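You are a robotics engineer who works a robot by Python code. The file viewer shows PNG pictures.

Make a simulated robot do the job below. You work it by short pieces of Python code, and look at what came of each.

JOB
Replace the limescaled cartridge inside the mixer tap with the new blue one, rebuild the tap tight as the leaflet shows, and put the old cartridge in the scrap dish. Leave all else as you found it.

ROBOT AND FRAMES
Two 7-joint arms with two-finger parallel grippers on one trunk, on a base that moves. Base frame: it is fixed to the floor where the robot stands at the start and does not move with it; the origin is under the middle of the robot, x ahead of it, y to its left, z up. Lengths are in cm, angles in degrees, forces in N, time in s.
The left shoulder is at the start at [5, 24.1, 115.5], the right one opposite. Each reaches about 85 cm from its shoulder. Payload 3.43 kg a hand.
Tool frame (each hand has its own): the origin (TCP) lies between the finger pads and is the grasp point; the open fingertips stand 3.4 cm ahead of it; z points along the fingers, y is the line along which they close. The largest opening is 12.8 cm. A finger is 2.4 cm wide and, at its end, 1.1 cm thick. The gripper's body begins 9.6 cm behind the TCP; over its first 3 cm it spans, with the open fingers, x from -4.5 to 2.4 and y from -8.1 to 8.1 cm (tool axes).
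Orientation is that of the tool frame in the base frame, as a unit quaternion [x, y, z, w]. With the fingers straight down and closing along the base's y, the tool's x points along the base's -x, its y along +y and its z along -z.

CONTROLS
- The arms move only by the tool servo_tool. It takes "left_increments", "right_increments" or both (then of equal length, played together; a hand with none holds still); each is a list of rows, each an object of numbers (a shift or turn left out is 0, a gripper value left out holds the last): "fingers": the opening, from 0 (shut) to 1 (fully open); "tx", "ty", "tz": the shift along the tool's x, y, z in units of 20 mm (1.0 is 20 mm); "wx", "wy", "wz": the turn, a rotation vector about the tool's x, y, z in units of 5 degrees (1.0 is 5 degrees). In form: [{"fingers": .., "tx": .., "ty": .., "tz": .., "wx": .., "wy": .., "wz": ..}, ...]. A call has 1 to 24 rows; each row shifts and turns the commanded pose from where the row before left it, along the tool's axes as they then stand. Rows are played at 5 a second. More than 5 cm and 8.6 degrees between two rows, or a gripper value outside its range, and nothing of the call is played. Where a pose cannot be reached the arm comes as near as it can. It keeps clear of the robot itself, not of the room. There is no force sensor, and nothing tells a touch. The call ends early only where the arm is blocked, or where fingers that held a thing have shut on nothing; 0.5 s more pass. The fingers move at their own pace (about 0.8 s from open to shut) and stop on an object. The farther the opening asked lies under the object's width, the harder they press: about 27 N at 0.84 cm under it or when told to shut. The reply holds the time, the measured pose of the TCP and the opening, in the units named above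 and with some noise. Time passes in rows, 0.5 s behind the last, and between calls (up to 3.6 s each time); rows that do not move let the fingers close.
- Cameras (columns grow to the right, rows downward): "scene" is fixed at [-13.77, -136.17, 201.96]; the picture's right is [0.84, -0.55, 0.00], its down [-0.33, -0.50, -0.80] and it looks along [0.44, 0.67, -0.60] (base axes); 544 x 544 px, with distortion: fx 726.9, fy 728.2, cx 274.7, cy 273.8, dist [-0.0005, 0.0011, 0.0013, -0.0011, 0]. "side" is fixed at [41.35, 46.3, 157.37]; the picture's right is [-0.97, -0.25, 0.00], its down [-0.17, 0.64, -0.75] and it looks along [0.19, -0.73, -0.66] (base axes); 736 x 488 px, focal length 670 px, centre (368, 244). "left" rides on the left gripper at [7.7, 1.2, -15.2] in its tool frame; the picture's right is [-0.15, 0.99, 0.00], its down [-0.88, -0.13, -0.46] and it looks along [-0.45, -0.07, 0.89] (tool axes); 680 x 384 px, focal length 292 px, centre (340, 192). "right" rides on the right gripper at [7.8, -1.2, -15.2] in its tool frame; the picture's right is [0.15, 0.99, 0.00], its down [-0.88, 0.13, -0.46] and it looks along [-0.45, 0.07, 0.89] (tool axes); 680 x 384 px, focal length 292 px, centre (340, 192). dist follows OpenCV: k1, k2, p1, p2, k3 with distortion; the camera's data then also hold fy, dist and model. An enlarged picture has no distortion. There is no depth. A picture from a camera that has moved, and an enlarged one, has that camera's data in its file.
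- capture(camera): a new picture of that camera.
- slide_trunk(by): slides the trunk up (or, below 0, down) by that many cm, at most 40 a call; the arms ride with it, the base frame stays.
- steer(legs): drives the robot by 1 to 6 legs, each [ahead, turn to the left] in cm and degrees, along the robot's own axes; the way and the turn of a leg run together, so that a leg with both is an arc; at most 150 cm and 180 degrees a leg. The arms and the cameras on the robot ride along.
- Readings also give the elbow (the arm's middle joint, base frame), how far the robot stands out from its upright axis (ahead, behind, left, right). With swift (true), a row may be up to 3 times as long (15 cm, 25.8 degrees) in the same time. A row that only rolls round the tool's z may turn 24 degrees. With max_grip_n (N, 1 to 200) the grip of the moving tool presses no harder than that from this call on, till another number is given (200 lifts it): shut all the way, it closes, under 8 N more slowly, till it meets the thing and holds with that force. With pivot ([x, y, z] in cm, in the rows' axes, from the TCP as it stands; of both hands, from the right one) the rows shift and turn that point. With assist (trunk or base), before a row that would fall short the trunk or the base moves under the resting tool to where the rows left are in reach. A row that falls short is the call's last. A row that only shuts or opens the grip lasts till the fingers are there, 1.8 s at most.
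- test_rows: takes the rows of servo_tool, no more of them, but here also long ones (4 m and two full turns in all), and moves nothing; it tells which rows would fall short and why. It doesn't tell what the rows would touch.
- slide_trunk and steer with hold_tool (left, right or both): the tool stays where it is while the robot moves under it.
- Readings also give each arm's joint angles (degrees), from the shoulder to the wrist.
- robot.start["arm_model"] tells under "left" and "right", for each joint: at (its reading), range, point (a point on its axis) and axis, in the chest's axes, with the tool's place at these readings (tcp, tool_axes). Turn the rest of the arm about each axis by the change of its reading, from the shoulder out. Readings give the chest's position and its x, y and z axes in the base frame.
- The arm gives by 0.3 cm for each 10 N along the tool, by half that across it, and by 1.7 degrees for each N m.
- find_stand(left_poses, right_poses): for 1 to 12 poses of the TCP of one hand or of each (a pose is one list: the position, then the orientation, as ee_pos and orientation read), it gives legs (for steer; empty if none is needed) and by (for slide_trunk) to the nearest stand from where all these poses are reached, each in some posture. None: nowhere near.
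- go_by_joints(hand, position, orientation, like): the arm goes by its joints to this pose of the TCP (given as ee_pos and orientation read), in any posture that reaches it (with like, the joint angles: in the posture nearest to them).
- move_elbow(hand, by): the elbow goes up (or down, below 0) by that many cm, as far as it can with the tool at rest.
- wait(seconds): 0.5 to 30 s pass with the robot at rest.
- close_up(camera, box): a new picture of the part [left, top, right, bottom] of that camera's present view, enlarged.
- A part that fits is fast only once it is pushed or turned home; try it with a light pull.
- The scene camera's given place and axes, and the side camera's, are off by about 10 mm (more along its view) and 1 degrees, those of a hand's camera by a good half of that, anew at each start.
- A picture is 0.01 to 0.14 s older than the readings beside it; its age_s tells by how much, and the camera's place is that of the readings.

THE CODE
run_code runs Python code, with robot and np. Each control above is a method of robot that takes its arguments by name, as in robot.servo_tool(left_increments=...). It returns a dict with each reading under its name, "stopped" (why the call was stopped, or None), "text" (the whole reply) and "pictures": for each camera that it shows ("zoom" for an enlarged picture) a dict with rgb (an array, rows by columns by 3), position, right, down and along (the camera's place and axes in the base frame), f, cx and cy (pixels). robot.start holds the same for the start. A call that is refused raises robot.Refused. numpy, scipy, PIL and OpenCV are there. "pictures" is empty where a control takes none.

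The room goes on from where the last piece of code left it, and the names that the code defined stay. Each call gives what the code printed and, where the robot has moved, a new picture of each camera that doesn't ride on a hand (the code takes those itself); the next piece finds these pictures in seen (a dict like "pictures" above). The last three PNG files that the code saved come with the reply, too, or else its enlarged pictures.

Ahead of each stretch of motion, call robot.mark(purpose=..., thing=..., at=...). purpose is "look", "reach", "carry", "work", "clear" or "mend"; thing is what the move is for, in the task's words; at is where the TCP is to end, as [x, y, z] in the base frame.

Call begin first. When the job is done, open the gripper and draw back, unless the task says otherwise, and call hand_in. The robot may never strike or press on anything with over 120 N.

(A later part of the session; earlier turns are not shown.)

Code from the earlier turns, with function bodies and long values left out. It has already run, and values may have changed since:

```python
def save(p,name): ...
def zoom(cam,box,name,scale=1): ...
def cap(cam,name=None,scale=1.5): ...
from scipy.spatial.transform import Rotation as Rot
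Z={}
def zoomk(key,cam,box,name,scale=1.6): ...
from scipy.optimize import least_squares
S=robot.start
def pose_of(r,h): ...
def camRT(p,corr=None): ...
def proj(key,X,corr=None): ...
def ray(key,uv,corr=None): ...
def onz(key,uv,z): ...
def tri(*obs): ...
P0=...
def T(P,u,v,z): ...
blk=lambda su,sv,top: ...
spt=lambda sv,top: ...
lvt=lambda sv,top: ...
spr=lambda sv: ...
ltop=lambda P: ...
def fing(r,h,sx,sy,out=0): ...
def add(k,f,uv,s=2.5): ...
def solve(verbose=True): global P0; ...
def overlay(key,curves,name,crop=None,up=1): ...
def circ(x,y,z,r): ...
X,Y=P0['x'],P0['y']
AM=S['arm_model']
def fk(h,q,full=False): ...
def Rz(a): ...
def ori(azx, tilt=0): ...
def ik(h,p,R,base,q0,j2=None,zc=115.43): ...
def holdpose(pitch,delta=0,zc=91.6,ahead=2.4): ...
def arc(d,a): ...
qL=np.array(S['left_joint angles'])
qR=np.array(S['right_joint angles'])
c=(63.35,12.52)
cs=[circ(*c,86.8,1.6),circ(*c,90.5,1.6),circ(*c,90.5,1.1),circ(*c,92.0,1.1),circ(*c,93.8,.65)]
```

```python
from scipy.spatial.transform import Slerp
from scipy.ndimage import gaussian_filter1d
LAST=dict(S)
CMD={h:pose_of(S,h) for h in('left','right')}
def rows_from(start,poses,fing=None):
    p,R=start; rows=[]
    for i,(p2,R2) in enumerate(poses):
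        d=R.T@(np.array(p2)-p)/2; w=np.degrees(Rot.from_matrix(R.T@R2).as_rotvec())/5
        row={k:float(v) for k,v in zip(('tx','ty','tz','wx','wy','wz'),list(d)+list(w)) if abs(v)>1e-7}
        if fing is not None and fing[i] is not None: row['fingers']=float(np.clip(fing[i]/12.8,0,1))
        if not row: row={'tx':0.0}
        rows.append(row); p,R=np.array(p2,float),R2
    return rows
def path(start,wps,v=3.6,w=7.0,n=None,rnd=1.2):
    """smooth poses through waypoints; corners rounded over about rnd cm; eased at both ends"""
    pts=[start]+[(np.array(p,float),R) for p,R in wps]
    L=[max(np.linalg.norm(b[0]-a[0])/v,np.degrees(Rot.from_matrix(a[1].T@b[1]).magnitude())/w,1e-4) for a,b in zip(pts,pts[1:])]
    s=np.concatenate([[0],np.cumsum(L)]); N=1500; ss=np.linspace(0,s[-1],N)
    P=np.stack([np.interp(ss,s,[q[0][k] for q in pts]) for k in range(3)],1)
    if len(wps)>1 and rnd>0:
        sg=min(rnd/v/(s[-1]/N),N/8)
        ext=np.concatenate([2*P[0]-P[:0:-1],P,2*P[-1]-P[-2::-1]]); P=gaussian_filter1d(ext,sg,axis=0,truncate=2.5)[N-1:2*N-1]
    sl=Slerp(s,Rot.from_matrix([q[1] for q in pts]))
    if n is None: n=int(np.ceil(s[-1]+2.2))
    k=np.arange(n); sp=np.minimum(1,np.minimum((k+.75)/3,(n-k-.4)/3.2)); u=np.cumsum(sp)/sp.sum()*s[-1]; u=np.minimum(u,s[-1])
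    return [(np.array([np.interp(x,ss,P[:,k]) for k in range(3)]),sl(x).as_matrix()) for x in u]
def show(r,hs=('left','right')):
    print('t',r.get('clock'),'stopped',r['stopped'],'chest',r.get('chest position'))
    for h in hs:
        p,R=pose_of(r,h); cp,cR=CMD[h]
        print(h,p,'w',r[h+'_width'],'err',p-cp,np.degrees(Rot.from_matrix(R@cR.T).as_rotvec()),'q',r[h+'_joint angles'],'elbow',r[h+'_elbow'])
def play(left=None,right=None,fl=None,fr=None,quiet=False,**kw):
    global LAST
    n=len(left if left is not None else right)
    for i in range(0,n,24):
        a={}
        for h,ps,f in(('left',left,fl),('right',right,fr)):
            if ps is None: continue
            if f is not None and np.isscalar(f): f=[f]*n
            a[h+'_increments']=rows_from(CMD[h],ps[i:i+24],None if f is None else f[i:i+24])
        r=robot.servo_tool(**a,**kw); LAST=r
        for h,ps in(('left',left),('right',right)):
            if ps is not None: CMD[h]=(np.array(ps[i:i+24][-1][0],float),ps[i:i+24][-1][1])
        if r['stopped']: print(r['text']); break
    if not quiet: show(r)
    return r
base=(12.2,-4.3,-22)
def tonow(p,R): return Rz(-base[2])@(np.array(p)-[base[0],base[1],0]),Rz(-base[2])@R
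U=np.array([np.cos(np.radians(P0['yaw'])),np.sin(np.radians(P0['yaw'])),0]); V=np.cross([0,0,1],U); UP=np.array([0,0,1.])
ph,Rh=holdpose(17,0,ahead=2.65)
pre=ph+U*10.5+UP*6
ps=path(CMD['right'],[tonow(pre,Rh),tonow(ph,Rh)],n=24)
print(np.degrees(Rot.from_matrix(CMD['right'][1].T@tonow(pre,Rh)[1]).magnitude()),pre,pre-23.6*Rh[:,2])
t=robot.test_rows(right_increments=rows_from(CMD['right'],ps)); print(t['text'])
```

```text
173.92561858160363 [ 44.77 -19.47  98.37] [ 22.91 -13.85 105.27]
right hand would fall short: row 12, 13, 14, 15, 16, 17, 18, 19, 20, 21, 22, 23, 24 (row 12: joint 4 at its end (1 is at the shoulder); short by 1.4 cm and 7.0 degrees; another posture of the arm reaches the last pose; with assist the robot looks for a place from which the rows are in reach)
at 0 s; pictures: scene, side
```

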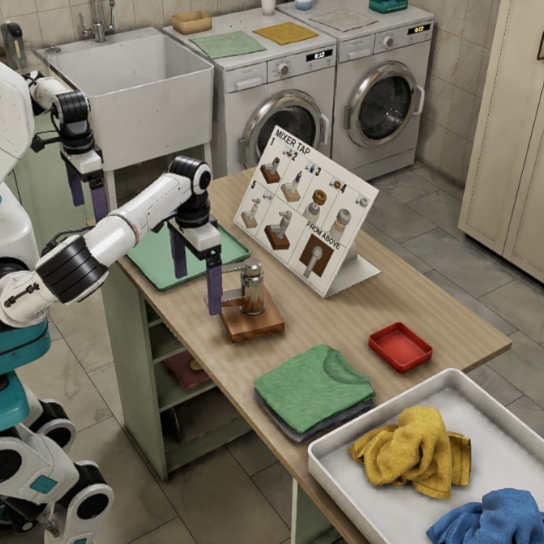

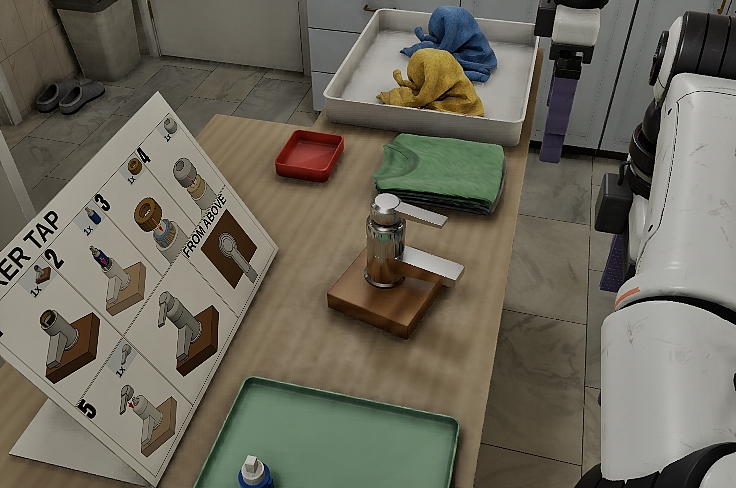

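```python
base=(9.3,-3.6,-25)
def tow(p,R): return Rz(base[2])@np.array(p)+[base[0],base[1],115.43],Rz(base[2])@R
pre=ph+U*3+UP*16
q1,e,el=ik('right',pre,Rh,base,np.array([21,40,-63,122,-34,-76,-124.])); print(q1,e,el)
q1b=q1.copy(); q1b[4]+=180; q1b[5]*=-1; q1b[6]+=180
for qq in (q1,q1b):
    ps=[]
    for s in np.linspace(0,1,19)[1:]:
        q=qR+(qq-qR)*s; t,R,pts=fk('right',q,True); ps.append((t+[0,0,115.43],R)); 
        if round(s*18)%3==0: print(tow(t,R)[0],tow(t,R)[1][:,2],'el',tow(pts[3],R)[0])
    ps+=path(ps[-1],[tonow(ph,Rh)],n=6)
    pl_=path(CMD['left'],[tonow((X,Y,118),ori(165.6))],n=10); pl_+=[pl_[-1]]*14
    t=robot.test_rows(right_increments=rows_from(CMD['right'],ps)); print(t['text'])
    t=robot.test_rows(right_increments=rows_from(CMD['right'],ps),left_increments=rows_from(CMD['left'],pl_)); print(t['text'])
print(t.keys())
```

```text
[  42.47    0.12  -57.64  130.76  -19.52 -103.92 -137.47] 7.125806116699511e-05 [ 24.01 -35.29  93.29]
[ 37.26 -50.58 111.  ] [ 0.6   0.33 -0.73] el [ -6.58 -54.99 125.83]
[ 44.37 -51.9  113.4 ] [ 0.94  0.31 -0.17] el [ -7.48 -56.54 114.11]
[ 49.17 -53.29 114.43] [0.97 0.   0.24] el [ -3.21 -55.23 103.08]
[ 53.34 -49.62 111.79] [ 0.92 -0.31  0.25] el [  5.06 -51.06  95.16]
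[ 55.79 -37.72 108.8 ] [ 0.92 -0.39 -0.01] el [ 15.05 -44.24  91.84]
[ 52.03 -21.34 108.37] [ 0.93 -0.24 -0.29] el [ 24.01 -35.29  93.29]
right hand would fall short: row 16, 17, 18, 19, 20, 21, 22, 23, 24 (row 16: the arm would meet the other arm; short by 1.1 cm and 2.0 degrees; another posture of the arm reaches the last pose; with assist the robot looks for a place from which the rows are in reach)
every row is in reach
[ 24.   -39.02 114.72] [ 0.03  0.82 -0.58] el [ -6.58 -54.99 125.83]
[ 20.01 -37.31 125.7 ] [-0.1   0.93  0.35] el [ -7.48 -56.54 114.11]
[ 18.   -48.86 130.42] [-0.35  0.19  0.92] el [ -3.21 -55.23 103.08]
[ 26.57 -58.96 121.8 ] [-0.22 -0.71  0.67] el [  5.06 -51.06  95.16]
[ 44.09 -49.84 110.71] [ 0.43 -0.9   0.07] el [ 15.05 -44.24  91.84]
[ 52.02 -21.35 108.37] [ 0.93 -0.24 -0.29] el [ 24.01 -35.29  93.29]
right hand would fall short: row 9, 10, 11, 12, 13, 14, 15, 16, 17, 18, 19, 20, 21, 22, 23, 24 (row 9: joint 1, 6 at its end (1 is at the shoulder); short by 3.0 cm and 14.0 degrees; another posture of the arm reaches the last pose; with assist the robot looks for a place from which the rows are in reach)
right hand would fall short: row 9, 10, 11, 12, 13, 14, 15, 16, 17, 18, 19, 20, 21, 22, 23, 24 (row 9: joint 1, 6 at its end (1 is at the shoulder); short by 3.0 cm and 14.0 degrees; another posture of the arm reaches the last pose; with assist the robot looks for a place from which the rows are in reach)
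dict_keys(['stopped', 'text', 'right hand would fall short', 'pictures'])
at 0 s; pictures: scene, side
```

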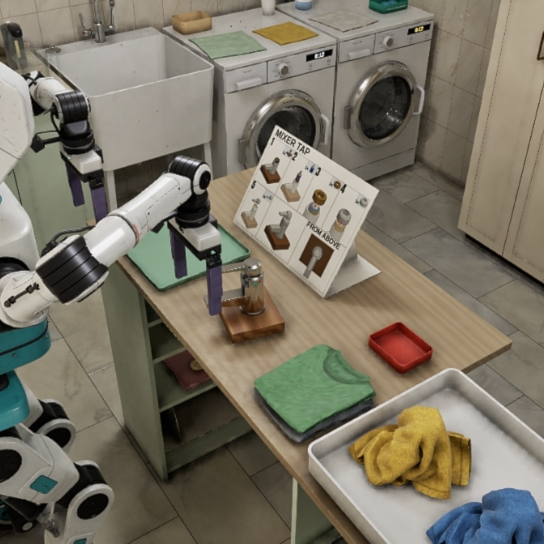

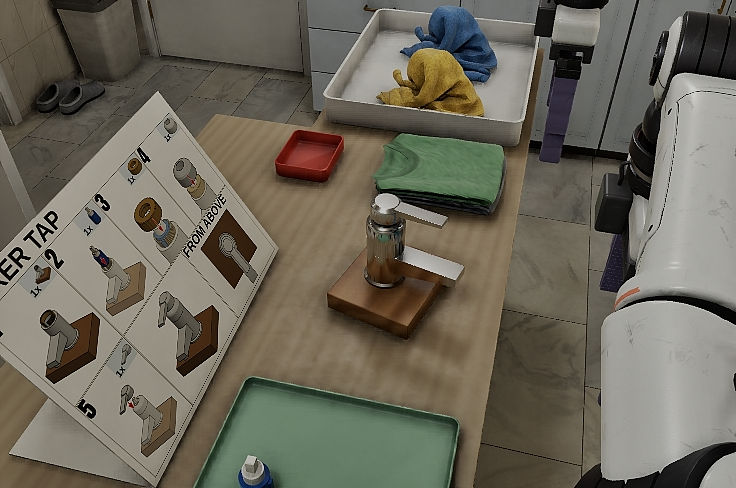

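```python
psR=[]
for s in np.linspace(0,1,10)[1:]:
    t,R=fk('right',qR+(q1-qR)*s); psR.append((t+[0,0,115.43],R))
psR.append(tonow(ph,Rh))
psL=[tonow((X,Y,118),ori(165.6))]*10
def trial(L,Rr):
    n=max(len(L),len(Rr)); a=psL+[tonow(*x) for x in L]; b=psR+[tonow(*x) for x in Rr]
    a+=[a[-1]]*(10+n-len(a)); b+=[b[-1]]*(10+n-len(b))
    try: print(robot.test_rows(left_increments=rows_from(CMD['left'],a),right_increments=rows_from(CMD['right'],b))['text'])
    except robot.Refused as e: print('ref',e)
trial([((X,Y,99.6),ori(a)) for a in(165,215,150,80,10,-60,-95)],[])
trial([((X,Y,103.8),ori(165.6)),((X,Y,110),ori(165.6)),((55,26.5,100),ori(165.6)),((55,26.5,90.3),ori(165.6)),((55,5,100),ori(165.6)),((55,5,90.3),ori(165.6)),((63.4,12.5,93),ori(180))],[])
Rc=ori(-14.4,90-22); Rd=ori(-18,90-22)
trial([((63.4,12.5,110),ori(180))],[(np.array([X,Y,99])-2*Rc[:,2],Rc),(np.array([X,Y,105])-2*Rc[:,2],Rc),(np.array([78,-51,100])-2*Rd[:,2],Rd),(np.array([78,-51,91.3])-2*Rd[:,2],Rd)])
```

```text
left hand would fall short: row 14, 15, 16, 17 (row 14: joint 7 at its end (1 is at the shoulder); short by 0.0 cm and 21.0 degrees; another posture of the arm reaches the last pose; with assist the robot looks for a place from which the rows are in reach)
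every row is in reach
every row is in reach
at 0 s; pictures: scene, side
```

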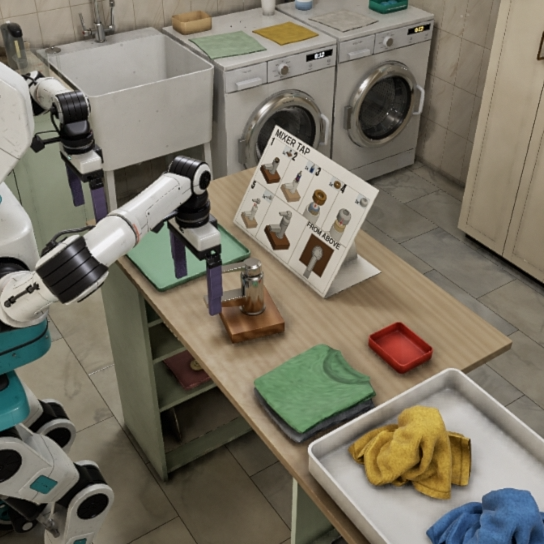

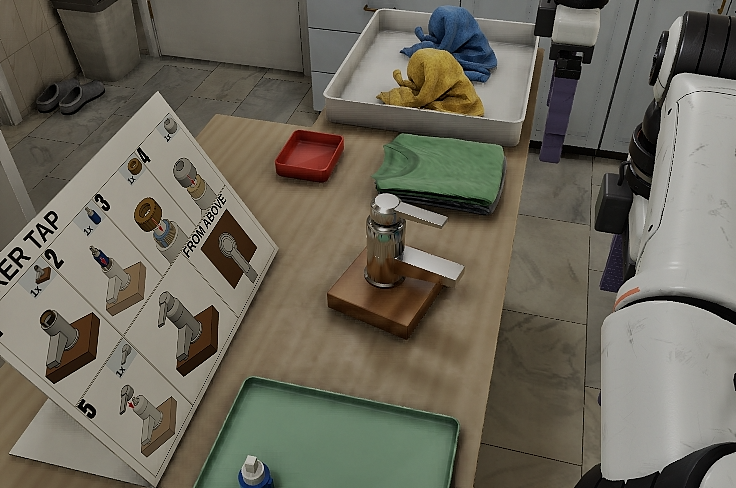

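```python
trial([((X,Y,99.6),ori(a)) for a in(165,115,165,215,280,350,430)],[])
t,_=fk('right',qR)
robot.mark(purpose='reach',thing='mixer tap',at=[float(v) for v in ph.round(1)])
r=robot.steer(legs=[[3,-25],[7,0]]); LAST=r
print(r['text'])
CMD={h:pose_of(r,h) for h in('left','right')}
```

```text
every row is in reach
clock: 2.6
left_ee_pos: [37.66, -14.45, 114.07]
left_orientation: [0.217, 0.976, 0.0, 0.0]
left_width: 12.82
left_joint angles: [117.5, 16.8, -75.0, 105.1, -57.8, 103.3, -84.3]
left_elbow: [51.05, 11.26, 129.7]
right_ee_pos: [28.96, -50.29, 113.29]
right_orientation: [0.217, 0.976, 0.001, 0.0]
right_width: 12.79
right_joint angles: [-10.9, 130.7, 26.9, 104.9, -48.6, 89.8, -151.3]
right_elbow: [-0.89, -50.71, 135.43]
trunk travel left (down, up): [-32.6, 7.5]
robot x, y, heading: [9.51, -3.08, -24.9]
stands out: [42.4, 28.0, 37.0, 54.5]
chest position: [9.15, -3.57, 115.45]
chest axes: [[0.9059, -0.4236, -0.0004], [0.4236, 0.9059, 0.0], [0.0003, -0.0002, 1.0]]
at 3 s; pictures: scene, side
```

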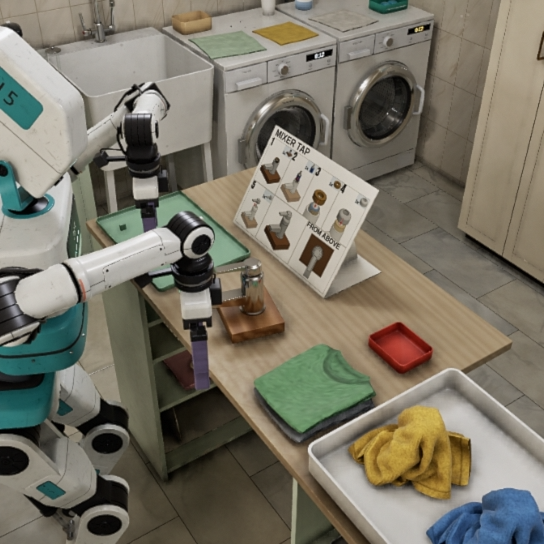

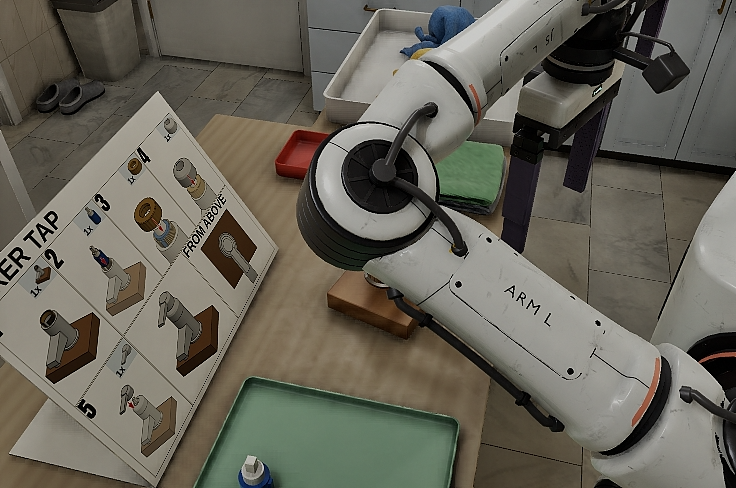

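```python
base=(9.15,-3.57,-25.06)
qR=np.array(LAST['right_joint angles'])
q1,e,el=ik('right',pre,Rh,base,q1)
n=21; k=np.arange(n); sp=np.minimum(1,np.minimum((k+.75)/3,(n-k-.4)/3.2)); us=np.cumsum(sp)/sp.sum()
pr_=[tow(*fk('right',qR+(q1-qR)*s)) for s in us]
st=[CMD['right']]+pr_
print([ (round(np.linalg.norm(b[0]-a[0]),1),round(np.degrees(Rot.from_matrix(a[1].T@b[1]).magnitude()),1)) for a,b in zip(st,st[1:])])
```

```text
[(np.float64(0.8), np.float64(3.7)), (np.float64(1.7), np.float64(8.7)), (np.float64(2.6), np.float64(13.7)), (np.float64(2.8), np.float64(14.9)), (np.float64(2.7), np.float64(14.8)), (np.float64(2.6), np.float64(14.6)), (np.float64(2.4), np.float64(14.3)), (np.float64(2.1), np.float64(13.9)), (np.float64(1.8), np.float64(13.5)), (np.float64(1.5), np.float64(12.9)), (np.float64(1.5), np.float64(12.3)), (np.float64(1.8), np.float64(11.7)), (np.float64(2.4), np.float64(11.0)), (np.float64(3.2), np.float64(10.2)), (np.float64(3.9), np.float64(9.4)), (np.float64(4.6), np.float64(8.6)), (np.float64(5.1), np.float64(7.8)), (np.float64(5.5), np.float64(7.0)), (np.float64(4.7), np.float64(5.2)), (np.float64(2.9), np.float64(3.0)), (np.float64(1.1), np.float64(1.1))]
at 3 s; pictures: none, as the robot has not moved
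```

```python
def steps(h,ps):
    st=[CMD[h]]+ps
    return max(np.linalg.norm(b[0]-a[0]) for a,b in zip(st,st[1:])),max(np.degrees(Rot.from_matrix(a[1].T@b[1]).magnitude()) for a,b in zip(st,st[1:]))
def pad(ps,n,lead=0,start=None): return [start]*lead+ps+[ps[-1]]*(n-len(ps)-lead)
pl_=pad(path(CMD['left'],[((X,Y,117.5),ori(165.6))],n=14),24)
for mid in (0.3,0.4,0.5):
    pm,Rm=tow(*fk('right',qR+(q1-qR)*mid))
    pe,Re=tow(*fk('right',qR+(q1-qR)*0.88))
    pr_=path(CMD['right'],[(pm+[0,3,-4],Rm),(pe+[-1,1,0],Re)],n=24,rnd=5)
    print(mid,pm,pe,steps('right',pr_))
    print(robot.test_rows(right_increments=rows_from(CMD['right'],pr_),left_increments=rows_from(CMD['left'],pl_))['text'])
```

```text
0.3 [ 42.96 -51.52 112.95] [ 55.5 -33.3 108.4] (np.float64(1.6367169769923973), np.float64(8.868431303661419))
right hand would fall short: row 21, 22, 23, 24 (row 21: joint 1, 2 at its end (1 is at the shoulder); short by 0.6 cm and 2.0 degrees; the last pose is in reach with the trunk moved by 5.0 cm; with assist the robot looks for a place from which the rows are in reach)
0.4 [ 46.28 -52.74 114.35] [ 55.5 -33.3 108.4] (np.float64(2.024204786787903), np.float64(9.010105087325057))
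every row is in reach
0.5 [ 48.97 -53.37 114.5 ] [ 55.5 -33.3 108.4] (np.float64(2.6385093125591466), np.float64(9.073860584841043))
every row is in reach
at 3 s; pictures: scene, side
```

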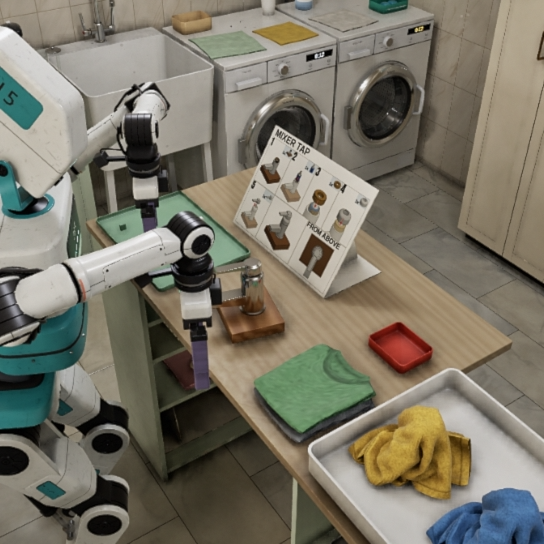

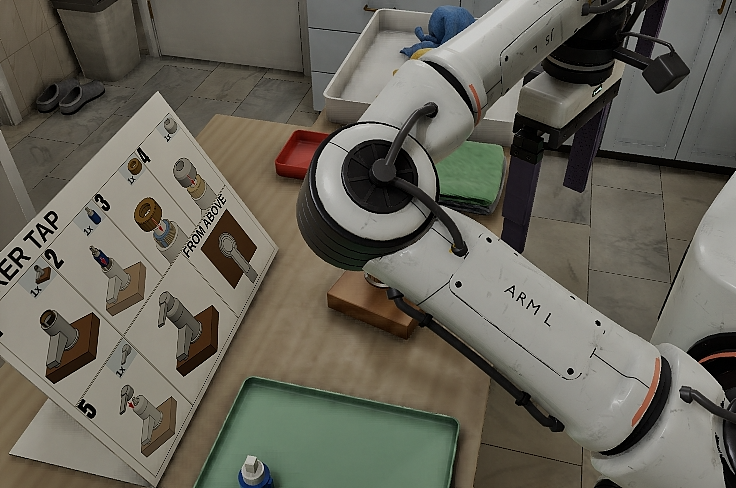

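```python
def mark(purpose,thing,at): robot.mark(purpose=purpose,thing=thing,at=[round(float(v),1) for v in at])
pm,Rm=tow(*fk('right',qR+(q1-qR)*0.43))
_,Re=tow(*fk('right',qR+(q1-qR)*0.80))
pr_=path(CMD['right'],[(pm+[0,3,-4],Rm),((54.3,-34.5,108.6),Re)],n=24,rnd=5)
print(steps('right',pr_))
t=robot.test_rows(right_increments=rows_from(CMD['right'],pr_),left_increments=rows_from(CMD['left'],pl_))['text']; print(t)
if t.startswith('every') and steps('right',pr_)[1]<8.6:
    mark('reach','mixer tap',ph)
    play(left=pl_,right=pr_,fl=8.0,fr=9.5)
    cap('left','a.png',2); cap('right','b.png',2)
```

```text
(np.float64(2.0905655879280016), np.float64(8.62497713556058))
every row is in reach
at 3 s; pictures: scene, side
```

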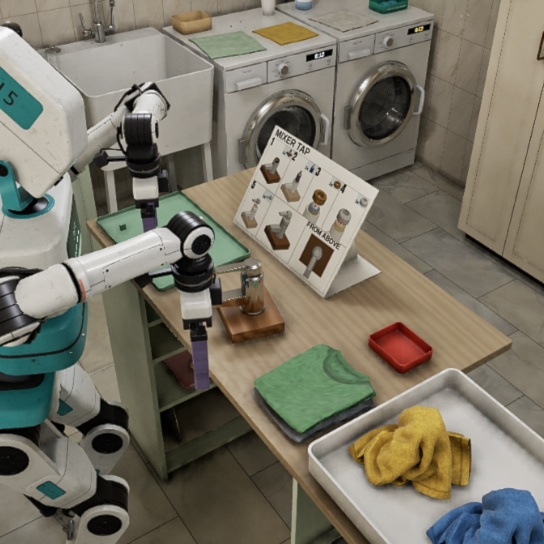

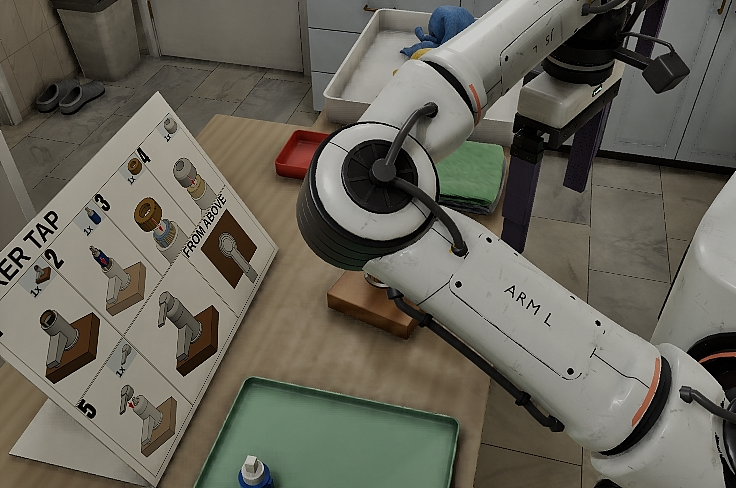

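```python
_,Re=tow(*fk('right',qR+(q1-qR)*0.775))
pr_=path(CMD['right'],[(pm+[0,3,-4],Rm),((54.3,-34.5,108.6),Re)],n=24,rnd=5)
print(steps('right',pr_))
t=robot.test_rows(right_increments=rows_from(CMD['right'],pr_),left_increments=rows_from(CMD['left'],pl_))['text']; print(t)
if t.startswith('every') and steps('right',pr_)[1]<8.6:
    mark('reach','mixer tap',ph)
    play(left=pl_,right=pr_,fl=8.0,fr=9.5)
    cap('left','a.png',2); cap('right','b.png',2)
```

```text
(np.float64(2.153454367683481), np.float64(8.468240175455431))
every row is in reach
t 7.8 stopped None chest [9.15, -3.58, 115.44]
left [ 57.41 -22.84 117.51] w 8.0 err [ 0.02 -0.12  0.01] [-0.13 -0.1   0.04] q [120.4, 1.8, -93.7, 47.6, -65.2, 108.0, -120.4] elbow [48.09, 3.9, 130.87]
right [ 54.51 -34.68 108.41] w 9.51 err [ 0.21 -0.18 -0.19] [-0.21 -0.04 -0.03] q [29.3, 19.3, -48.8, 126.8, -38.4, -69.1, -141.9] elbow [14.33, -42.06, 90.26]
at 8 s; pictures: scene, side, a.png, b.png
```

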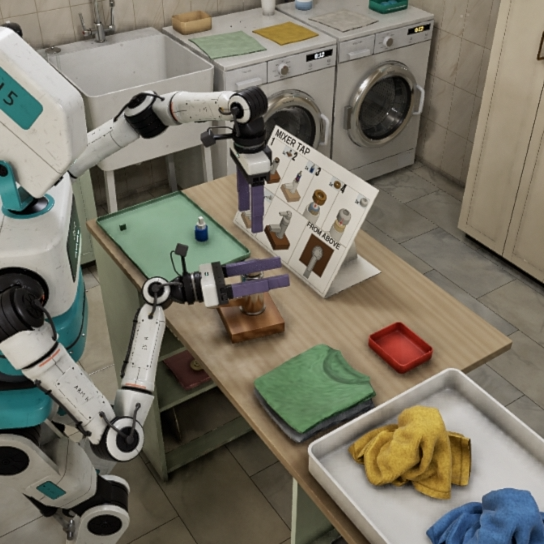

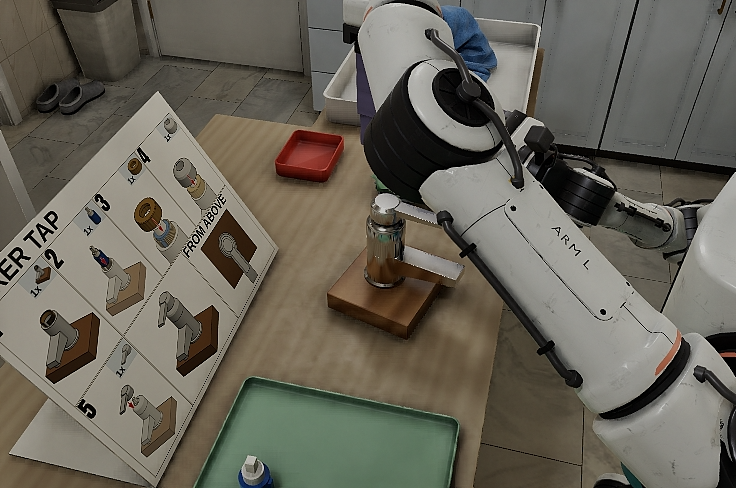

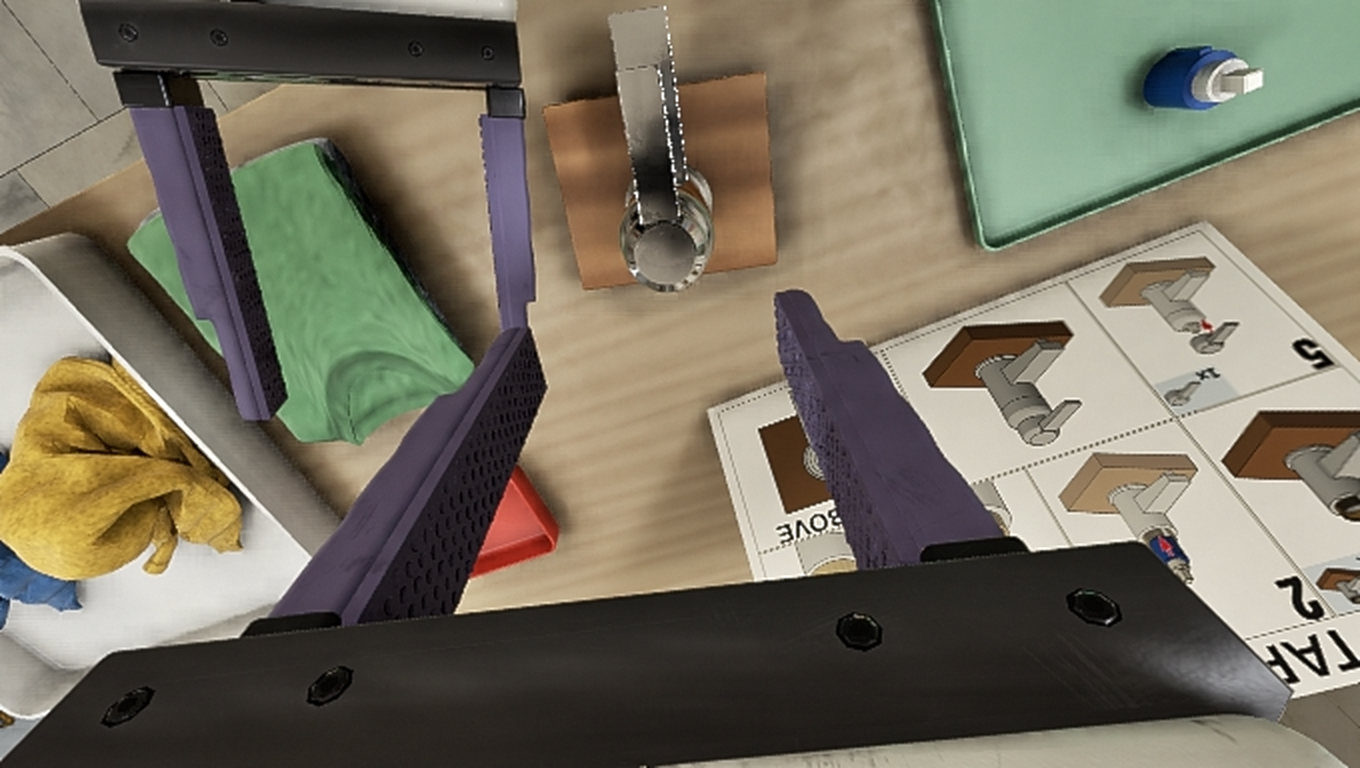

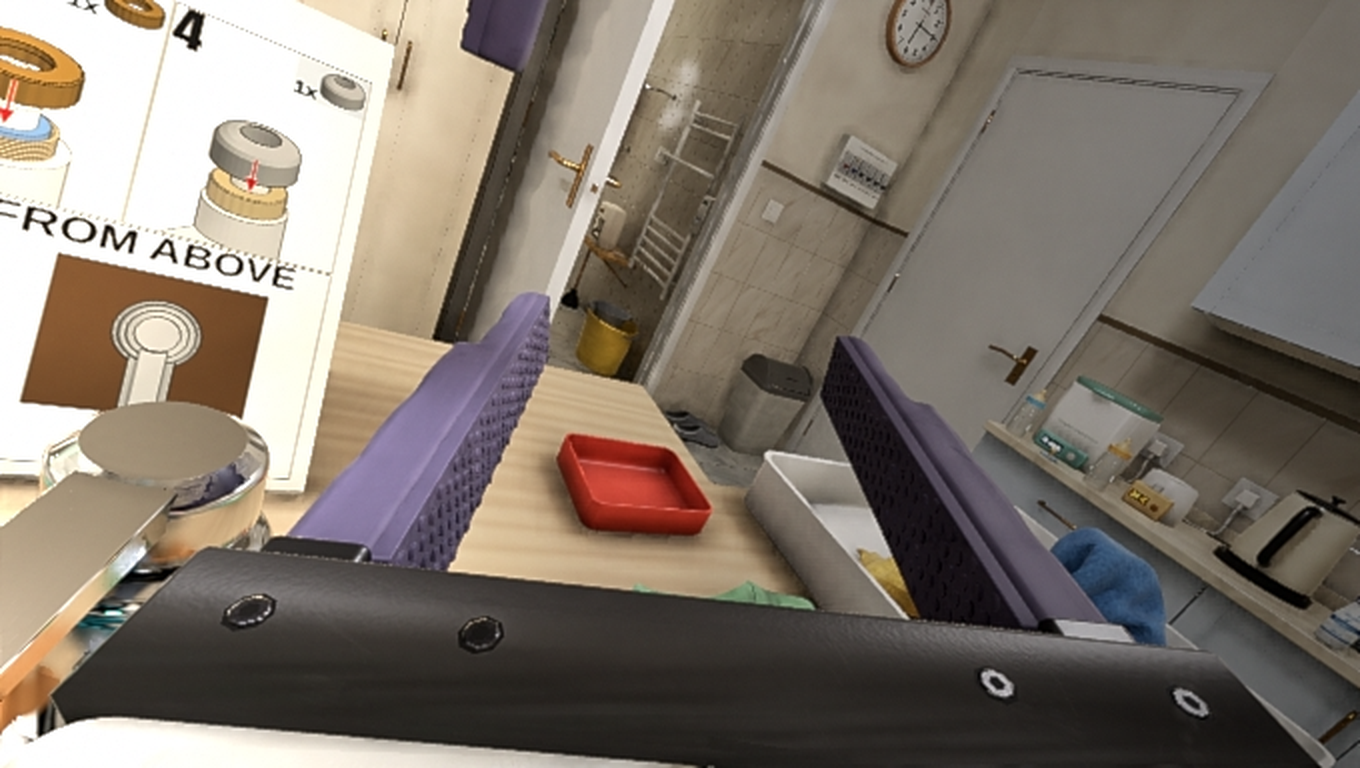

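```python
R1=dict(LAST)
zoomk('l_tap1','left',[260,0,420,200],'a.png',2.2)
zoomk('l_cart1','left',[560,8,650,72],'b.png',2)
zoomk('c_cart1','scene',[110,190,220,270],'c.png',2)
print(Z['l_tap1']['position'],Z['l_cart1']['position'])
for nm,f in [('b++',blk(1,1,1)),('b+-',blk(1,-1,1)),('b-+',blk(-1,1,1)),('b--',blk(-1,-1,1)),('s+',spt(1,1)),('s-',spt(-1,1)),('l+',lvt(1,1)),('l-',lvt(-1,1)),('top',ltop)]: print(nm,proj('l_tap1',f(P0)))
```

```text
[ 50.13 -19.78 132.68] [ 50.13 -19.78 132.68]
b++ [460.49 223.48]
b+- [929.3  149.44]
b-+ [546.98 608.47]
b-- [954.93 552.56]
s+ [599.68  26.37]
s- [717.73   6.64]
l+ [614.31 144.67]
l- [703.43 130.34]
top [718.57 531.24]
at 8 s; pictures: a.png, b.png, c.png
```

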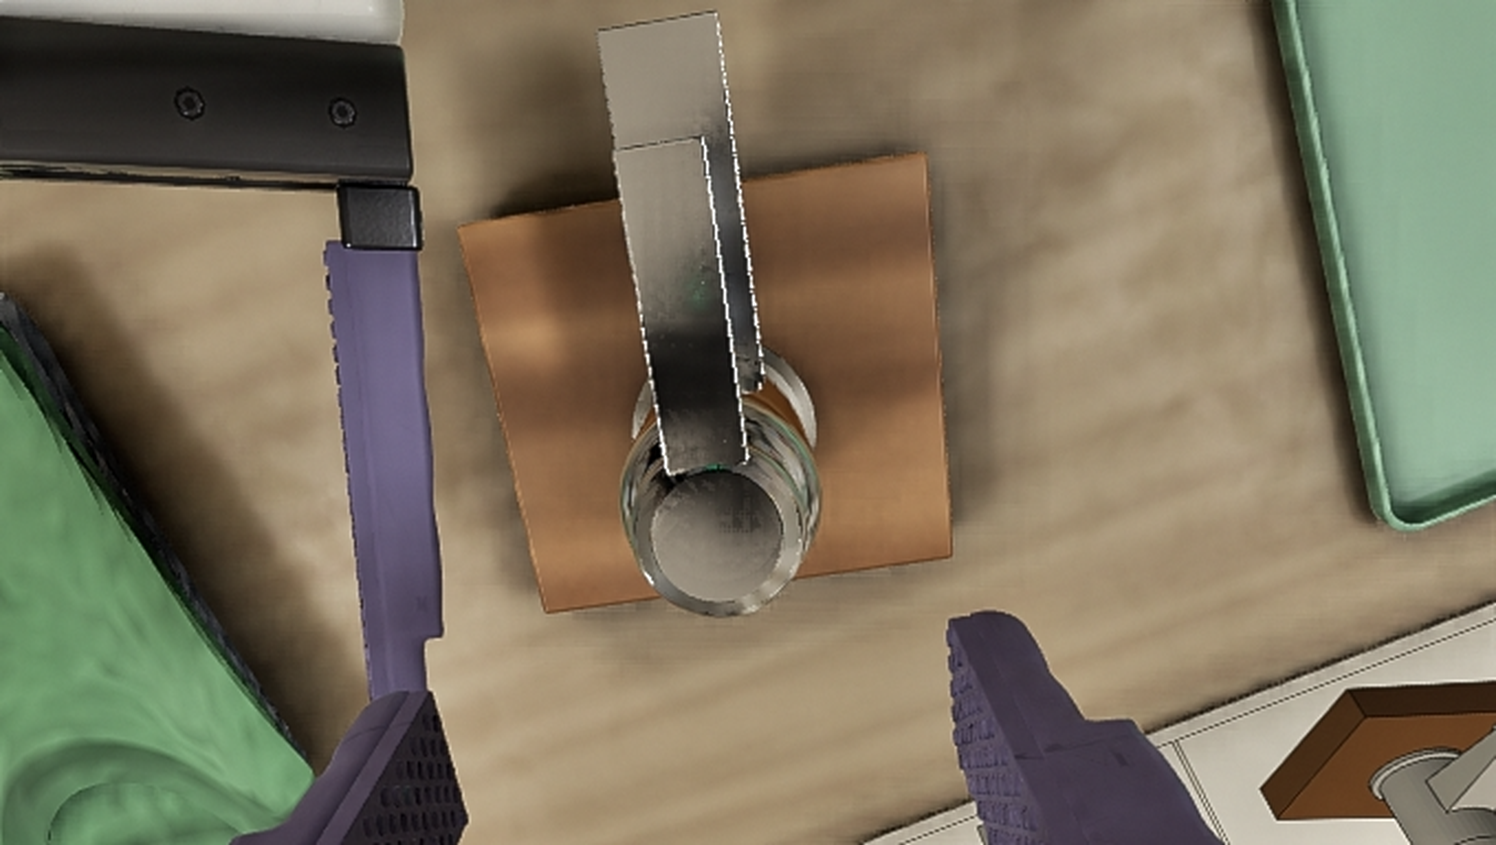

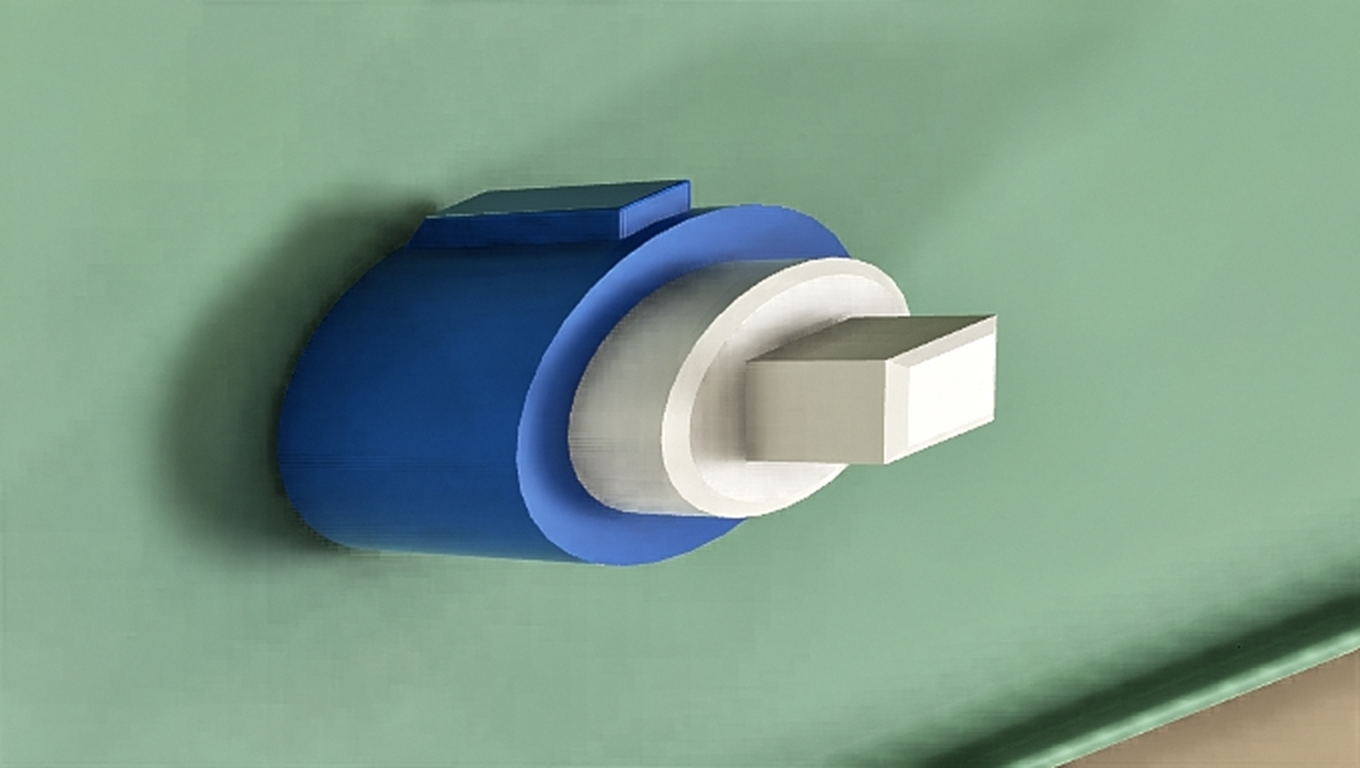

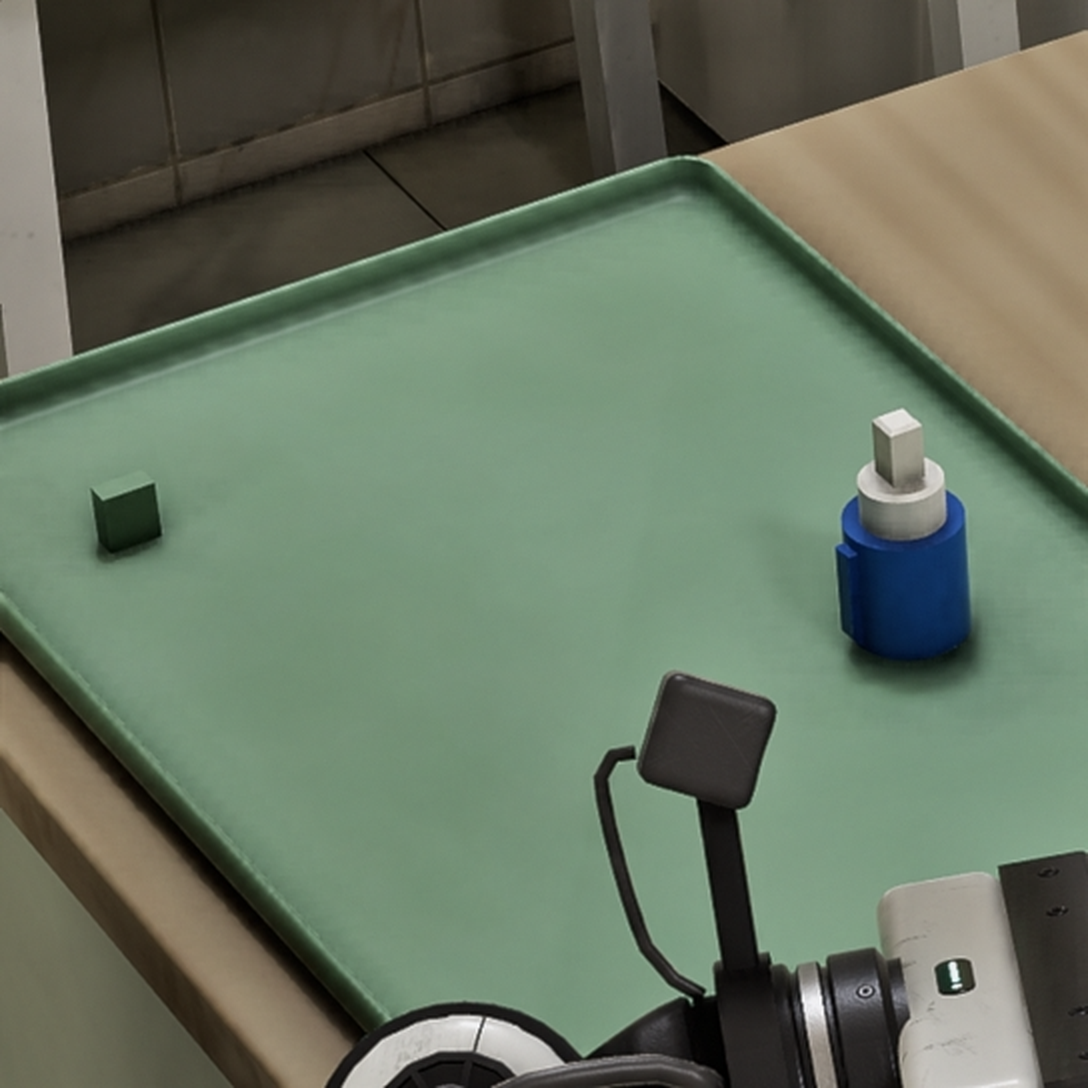

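```python
P0.update(cx=63.4,cy=12.5,cyaw=180,zf=86.8,sh=.47,stz=93.5,sbz=92,ru=1.95,rw=.35,rtz=89.8,rbz=87,ex=47,ey=28.5,ez=88.5)
def C(P,u,v,z):
    a=np.radians(P['cyaw']); return np.array([P['cx']+u*np.cos(a)-v*np.sin(a),P['cy']+u*np.sin(a)+v*np.cos(a),z])
stm=lambda su,sv,top:(lambda P:C(P,su*P['sh'],sv*P['sh'],P['stz'] if top else P['sbz']))
rib=lambda sv,top:(lambda P:C(P,P['ru'],sv*P['rw'],P['rtz'] if top else P['rbz']))
rst=lambda sx,sy,top:(lambda P:np.array([P['ex']+.8*sx,P['ey']+.4*sy,P['ez'] if top else P['zf']]))
for k,s,l in [
('l_tap1',3,[(blk(1,1,1),(457,228)),(blk(1,-1,1),(927,152)),(blk(-1,1,1),(544,613)),(blk(-1,-1,1),(953,556)),(spt(1,1),(597,31)),(spt(-1,1),(717,11)),(lvt(1,1),(613,151)),(lvt(-1,1),(703,136)),(ltop,(717,536)),(fing(R1,'left',1,-1),(432,690)),(fing(R1,'left',-1,-1),(469,818)),(fing(R1,'left',1,1),(948,620))]),
('l_cart1',6,[(stm(1,1,1),(886,360)),(stm(1,-1,1),(997,315)),(stm(-1,1,1),(885,464)),(stm(-1,-1,1),(994,419)),(stm(1,1,0),(747,362)),(stm(-1,1,0),(747,461)),(stm(1,-1,0),(853,317)),(rib(1,1),(620,209)),(rib(-1,1),(690,180)),(rib(1,0),(427,217)),(rib(-1,0),(490,191))]),
('s_cart',3,[(stm(-1,1,1),(509,472)),(stm(1,1,1),(592,491)),(stm(1,-1,1),(559,569)),(stm(-1,-1,1),(475,550)),(stm(-1,-1,0),(494,628)),(stm(1,-1,0),(576,646)),(stm(1,1,0),(608,571)),(rib(1,1),(741,691)),(rib(-1,1),(720,743))]),
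('l_cart',3,[(rib(1,1),(521,336)),(rib(-1,1),(559,333)),(rib(1,0),(486,235)),(rib(-1,0),(524,231))]),
('c_cart1',2.5,[(stm(1,1,1),(889,436)),(stm(-1,1,1),(921,426)),(stm(1,-1,1),(872,420)),(rst(-1,1,1),(90,487)),(rst(-1,-1,1),(104,499)),(rst(1,-1,1),(156,483)),(rst(-1,-1,0),(110,552)),(rst(1,-1,0),(161,535))]),
('l_rest',4,[(rst(-1,-1,0),(372,309)),(rst(-1,1,0),(412,303)),(rst(-1,-1,1),(418,347)),(rst(-1,1,1),(459,341)),(rst(1,1,1),(451,411)),(rst(1,-1,1),(411,416))])]:
    for f,uv in l: add(k,f,uv,s)
solve()
```

```text
scene [-1.05  1.03  0.32  0.03 -0.27  0.51] [0.14 0.13 0.11 0.36 0.39 0.35]
side [-0.19 -0.46  0.08  0.11 -0.47 -0.27] [0.16 0.16 0.12 0.24 0.24 0.14]
left [-0.41  0.59 -0.03  0.63 -0.19  0.31] [0.1  0.12 0.07 0.05 0.06 0.14]
right [-0.08 -0.25  0.06 -0.01 -0.43  0.24] [0.15 0.14 0.12 0.06 0.07 0.14]
{'x': (57.52, 0.06), 'y': (-22.74, 0.05), 'yaw': (165.58, 0.14), 'zt': (86.25, 0.16), 'ua': (7.35, 0.05), 'ub': (5.49, 0.06), 'vb': (7.47, 0.04), 'hb': (2.8, 0.05), 'sl': (11.38, 0.05), 'sw': (1.55, 0.03), 'sz': (94.69, 0.14), 'szb': (93.36, 0.14), 'll': (8.47, 0.05), 'lw': (0.96, 0.03), 'lz': (102.59, 0.13), 'lzb': (102.04, 0.14), 'top': (102.73, 0.14), 'sr': (2.13, 0.06), 'srz': (94.46, 0.15), 'fw': (1.16, 0.01), 'fz': (3.39, 0.1), 'fy': (0.08, 0.03), 'cx': (63.67, 0.08), 'cy': (12.67, 0.07), 'cyaw': (180.92, 0.56), 'zf': (86.29, 0.2), 'sh': (0.5, 0.01), 'stz': (93.22, 0.16), 'sbz': (91.54, 0.16), 'ru': (1.99, 0.02), 'rw': (0.35, 0.02), 'rtz': (89.73, 0.16), 'rbz': (86.94, 0.17), 'ex': (47.44, 0.13), 'ey': (29.02, 0.13), 'ez': (88.09, 0.2)}
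{'s_tap': [0.7, 1.5, 0.2, 2.4, 0.8, 0.9, 1.3, 0.7, 1.6, 1.1, 0.8, 2.5], 'c_tap': [1.6, 1.8, 0.4, 0.4, 0.7, 0.6, 0.9, 0.5, 1.7], 'r_tap': [0.1, 1.5, 0.9, 2.8, 1.0, 0.6, 1.3, 1.2, 1.3, 0.9], 'l_tap': [1.8, 0.9, 0.5, 1.4, 2.0], 'l_fing': [1.1, 1.5, 1.1, 0.5], 'r_fing': [2.1, 1.5, 1.1, 0.3], 'c_fing': [0.5, 1.8, 1.5, 1.7], 's_fing': [2.0, 2.5], 'l_tap1': [0.9, 0.8, 1.2, 0.8, 0.5, 1.2, 0.9, 0.4, 1.1, 0.8, 1.2, 1.4], 'l_cart1': [0.5, 0.4, 0.5, 0.3, 1.5, 1.3, 1.1, 1.5, 2.0, 2.5, 0.7], 's_cart': [0.5, 0.9, 0.4, 0.6, 0.6, 0.9, 1.7, 0.1, 1.4], 'l_cart': [0.9, 1.3, 1.6, 1.3], 'c_cart1': [1.0, 1.0, 0.6, 0.7, 1.7, 1.5, 0.7, 1.0], 'l_rest': [1.3, 1.1, 1.5, 1.2, 2.0, 1.8]}
at 8 s; pictures: none, as the robot has not moved
```

```python
X,Y=P0['x'],P0['y']; AZ=P0['yaw']
ph,Rh=holdpose(17,0,zc=91.6,ahead=2.6)
pr_=path(CMD['right'],[(ph+U*2.5+UP*15.5,Rh),(ph+U*2.0+UP*1.5,Rh),(ph+U*0.6,Rh)],n=20,rnd=1.8)
pl_=pad(path(CMD['left'],[((X,Y,107.2),ori(AZ))],n=9),20,11,CMD['left'])
print(steps('right',pr_)); 
for p,R in pr_[3:12]: print(p,(p-[X,Y,0])@V)
t=robot.test_rows(right_increments=rows_from(CMD['right'],pr_),left_increments=rows_from(CMD['left'],pl_))['text']; print(t)
if t.startswith('every'):
    play(left=pl_,right=pr_,fl=6.5)
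    zoomk('l2','left',[200,40,480,240],'a.png',2); zoomk('r2','right',[0,0,680,384],'b.png',2); zoomk('c2','scene',[170,220,300,350],'c.png',2)
```

```text
(np.float64(1.77157856880986), np.float64(3.4447361060191355))
[ 53.76 -30.13 108.35] 8.09196442169168
[ 53.56 -28.54 108.26] 6.6030796158724545
[ 53.37 -26.96 108.17] 5.114194810053254
[ 53.17 -25.37 108.08] 3.6254952536058735
[ 52.98 -23.83 107.94] 2.178085296606987
[ 52.83 -22.53 107.54] 0.9641850492076678
[ 52.77 -21.79 106.57] 0.257111746057501
[ 52.79 -21.56 105.06] 0.029991907930224652
[ 52.85 -21.54 103.32] 0.0010474396329469263
every row is in reach
t 12.1 stopped None chest [9.16, -3.58, 115.48]
left [ 57.6  -22.78 107.37] w 6.48 err [ 0.08 -0.04  0.17] [-0.13 -0.1   0.17] q [111.9, 8.6, -96.4, 64.9, -69.1, 96.4, -112.9] elbow [51.41, 6.44, 126.77]
right [ 54.5  -22.08  92.18] w 9.51 err [-0.03 -0.1  -0.18] [-0.04 -0.11 -0.03] q [17.5, 7.3, -57.8, 117.1, -35.9, -71.0, -129.6] elbow [11.95, -33.87, 86.35]
at 12 s; pictures: scene, side, a.png, b.png, c.png
```

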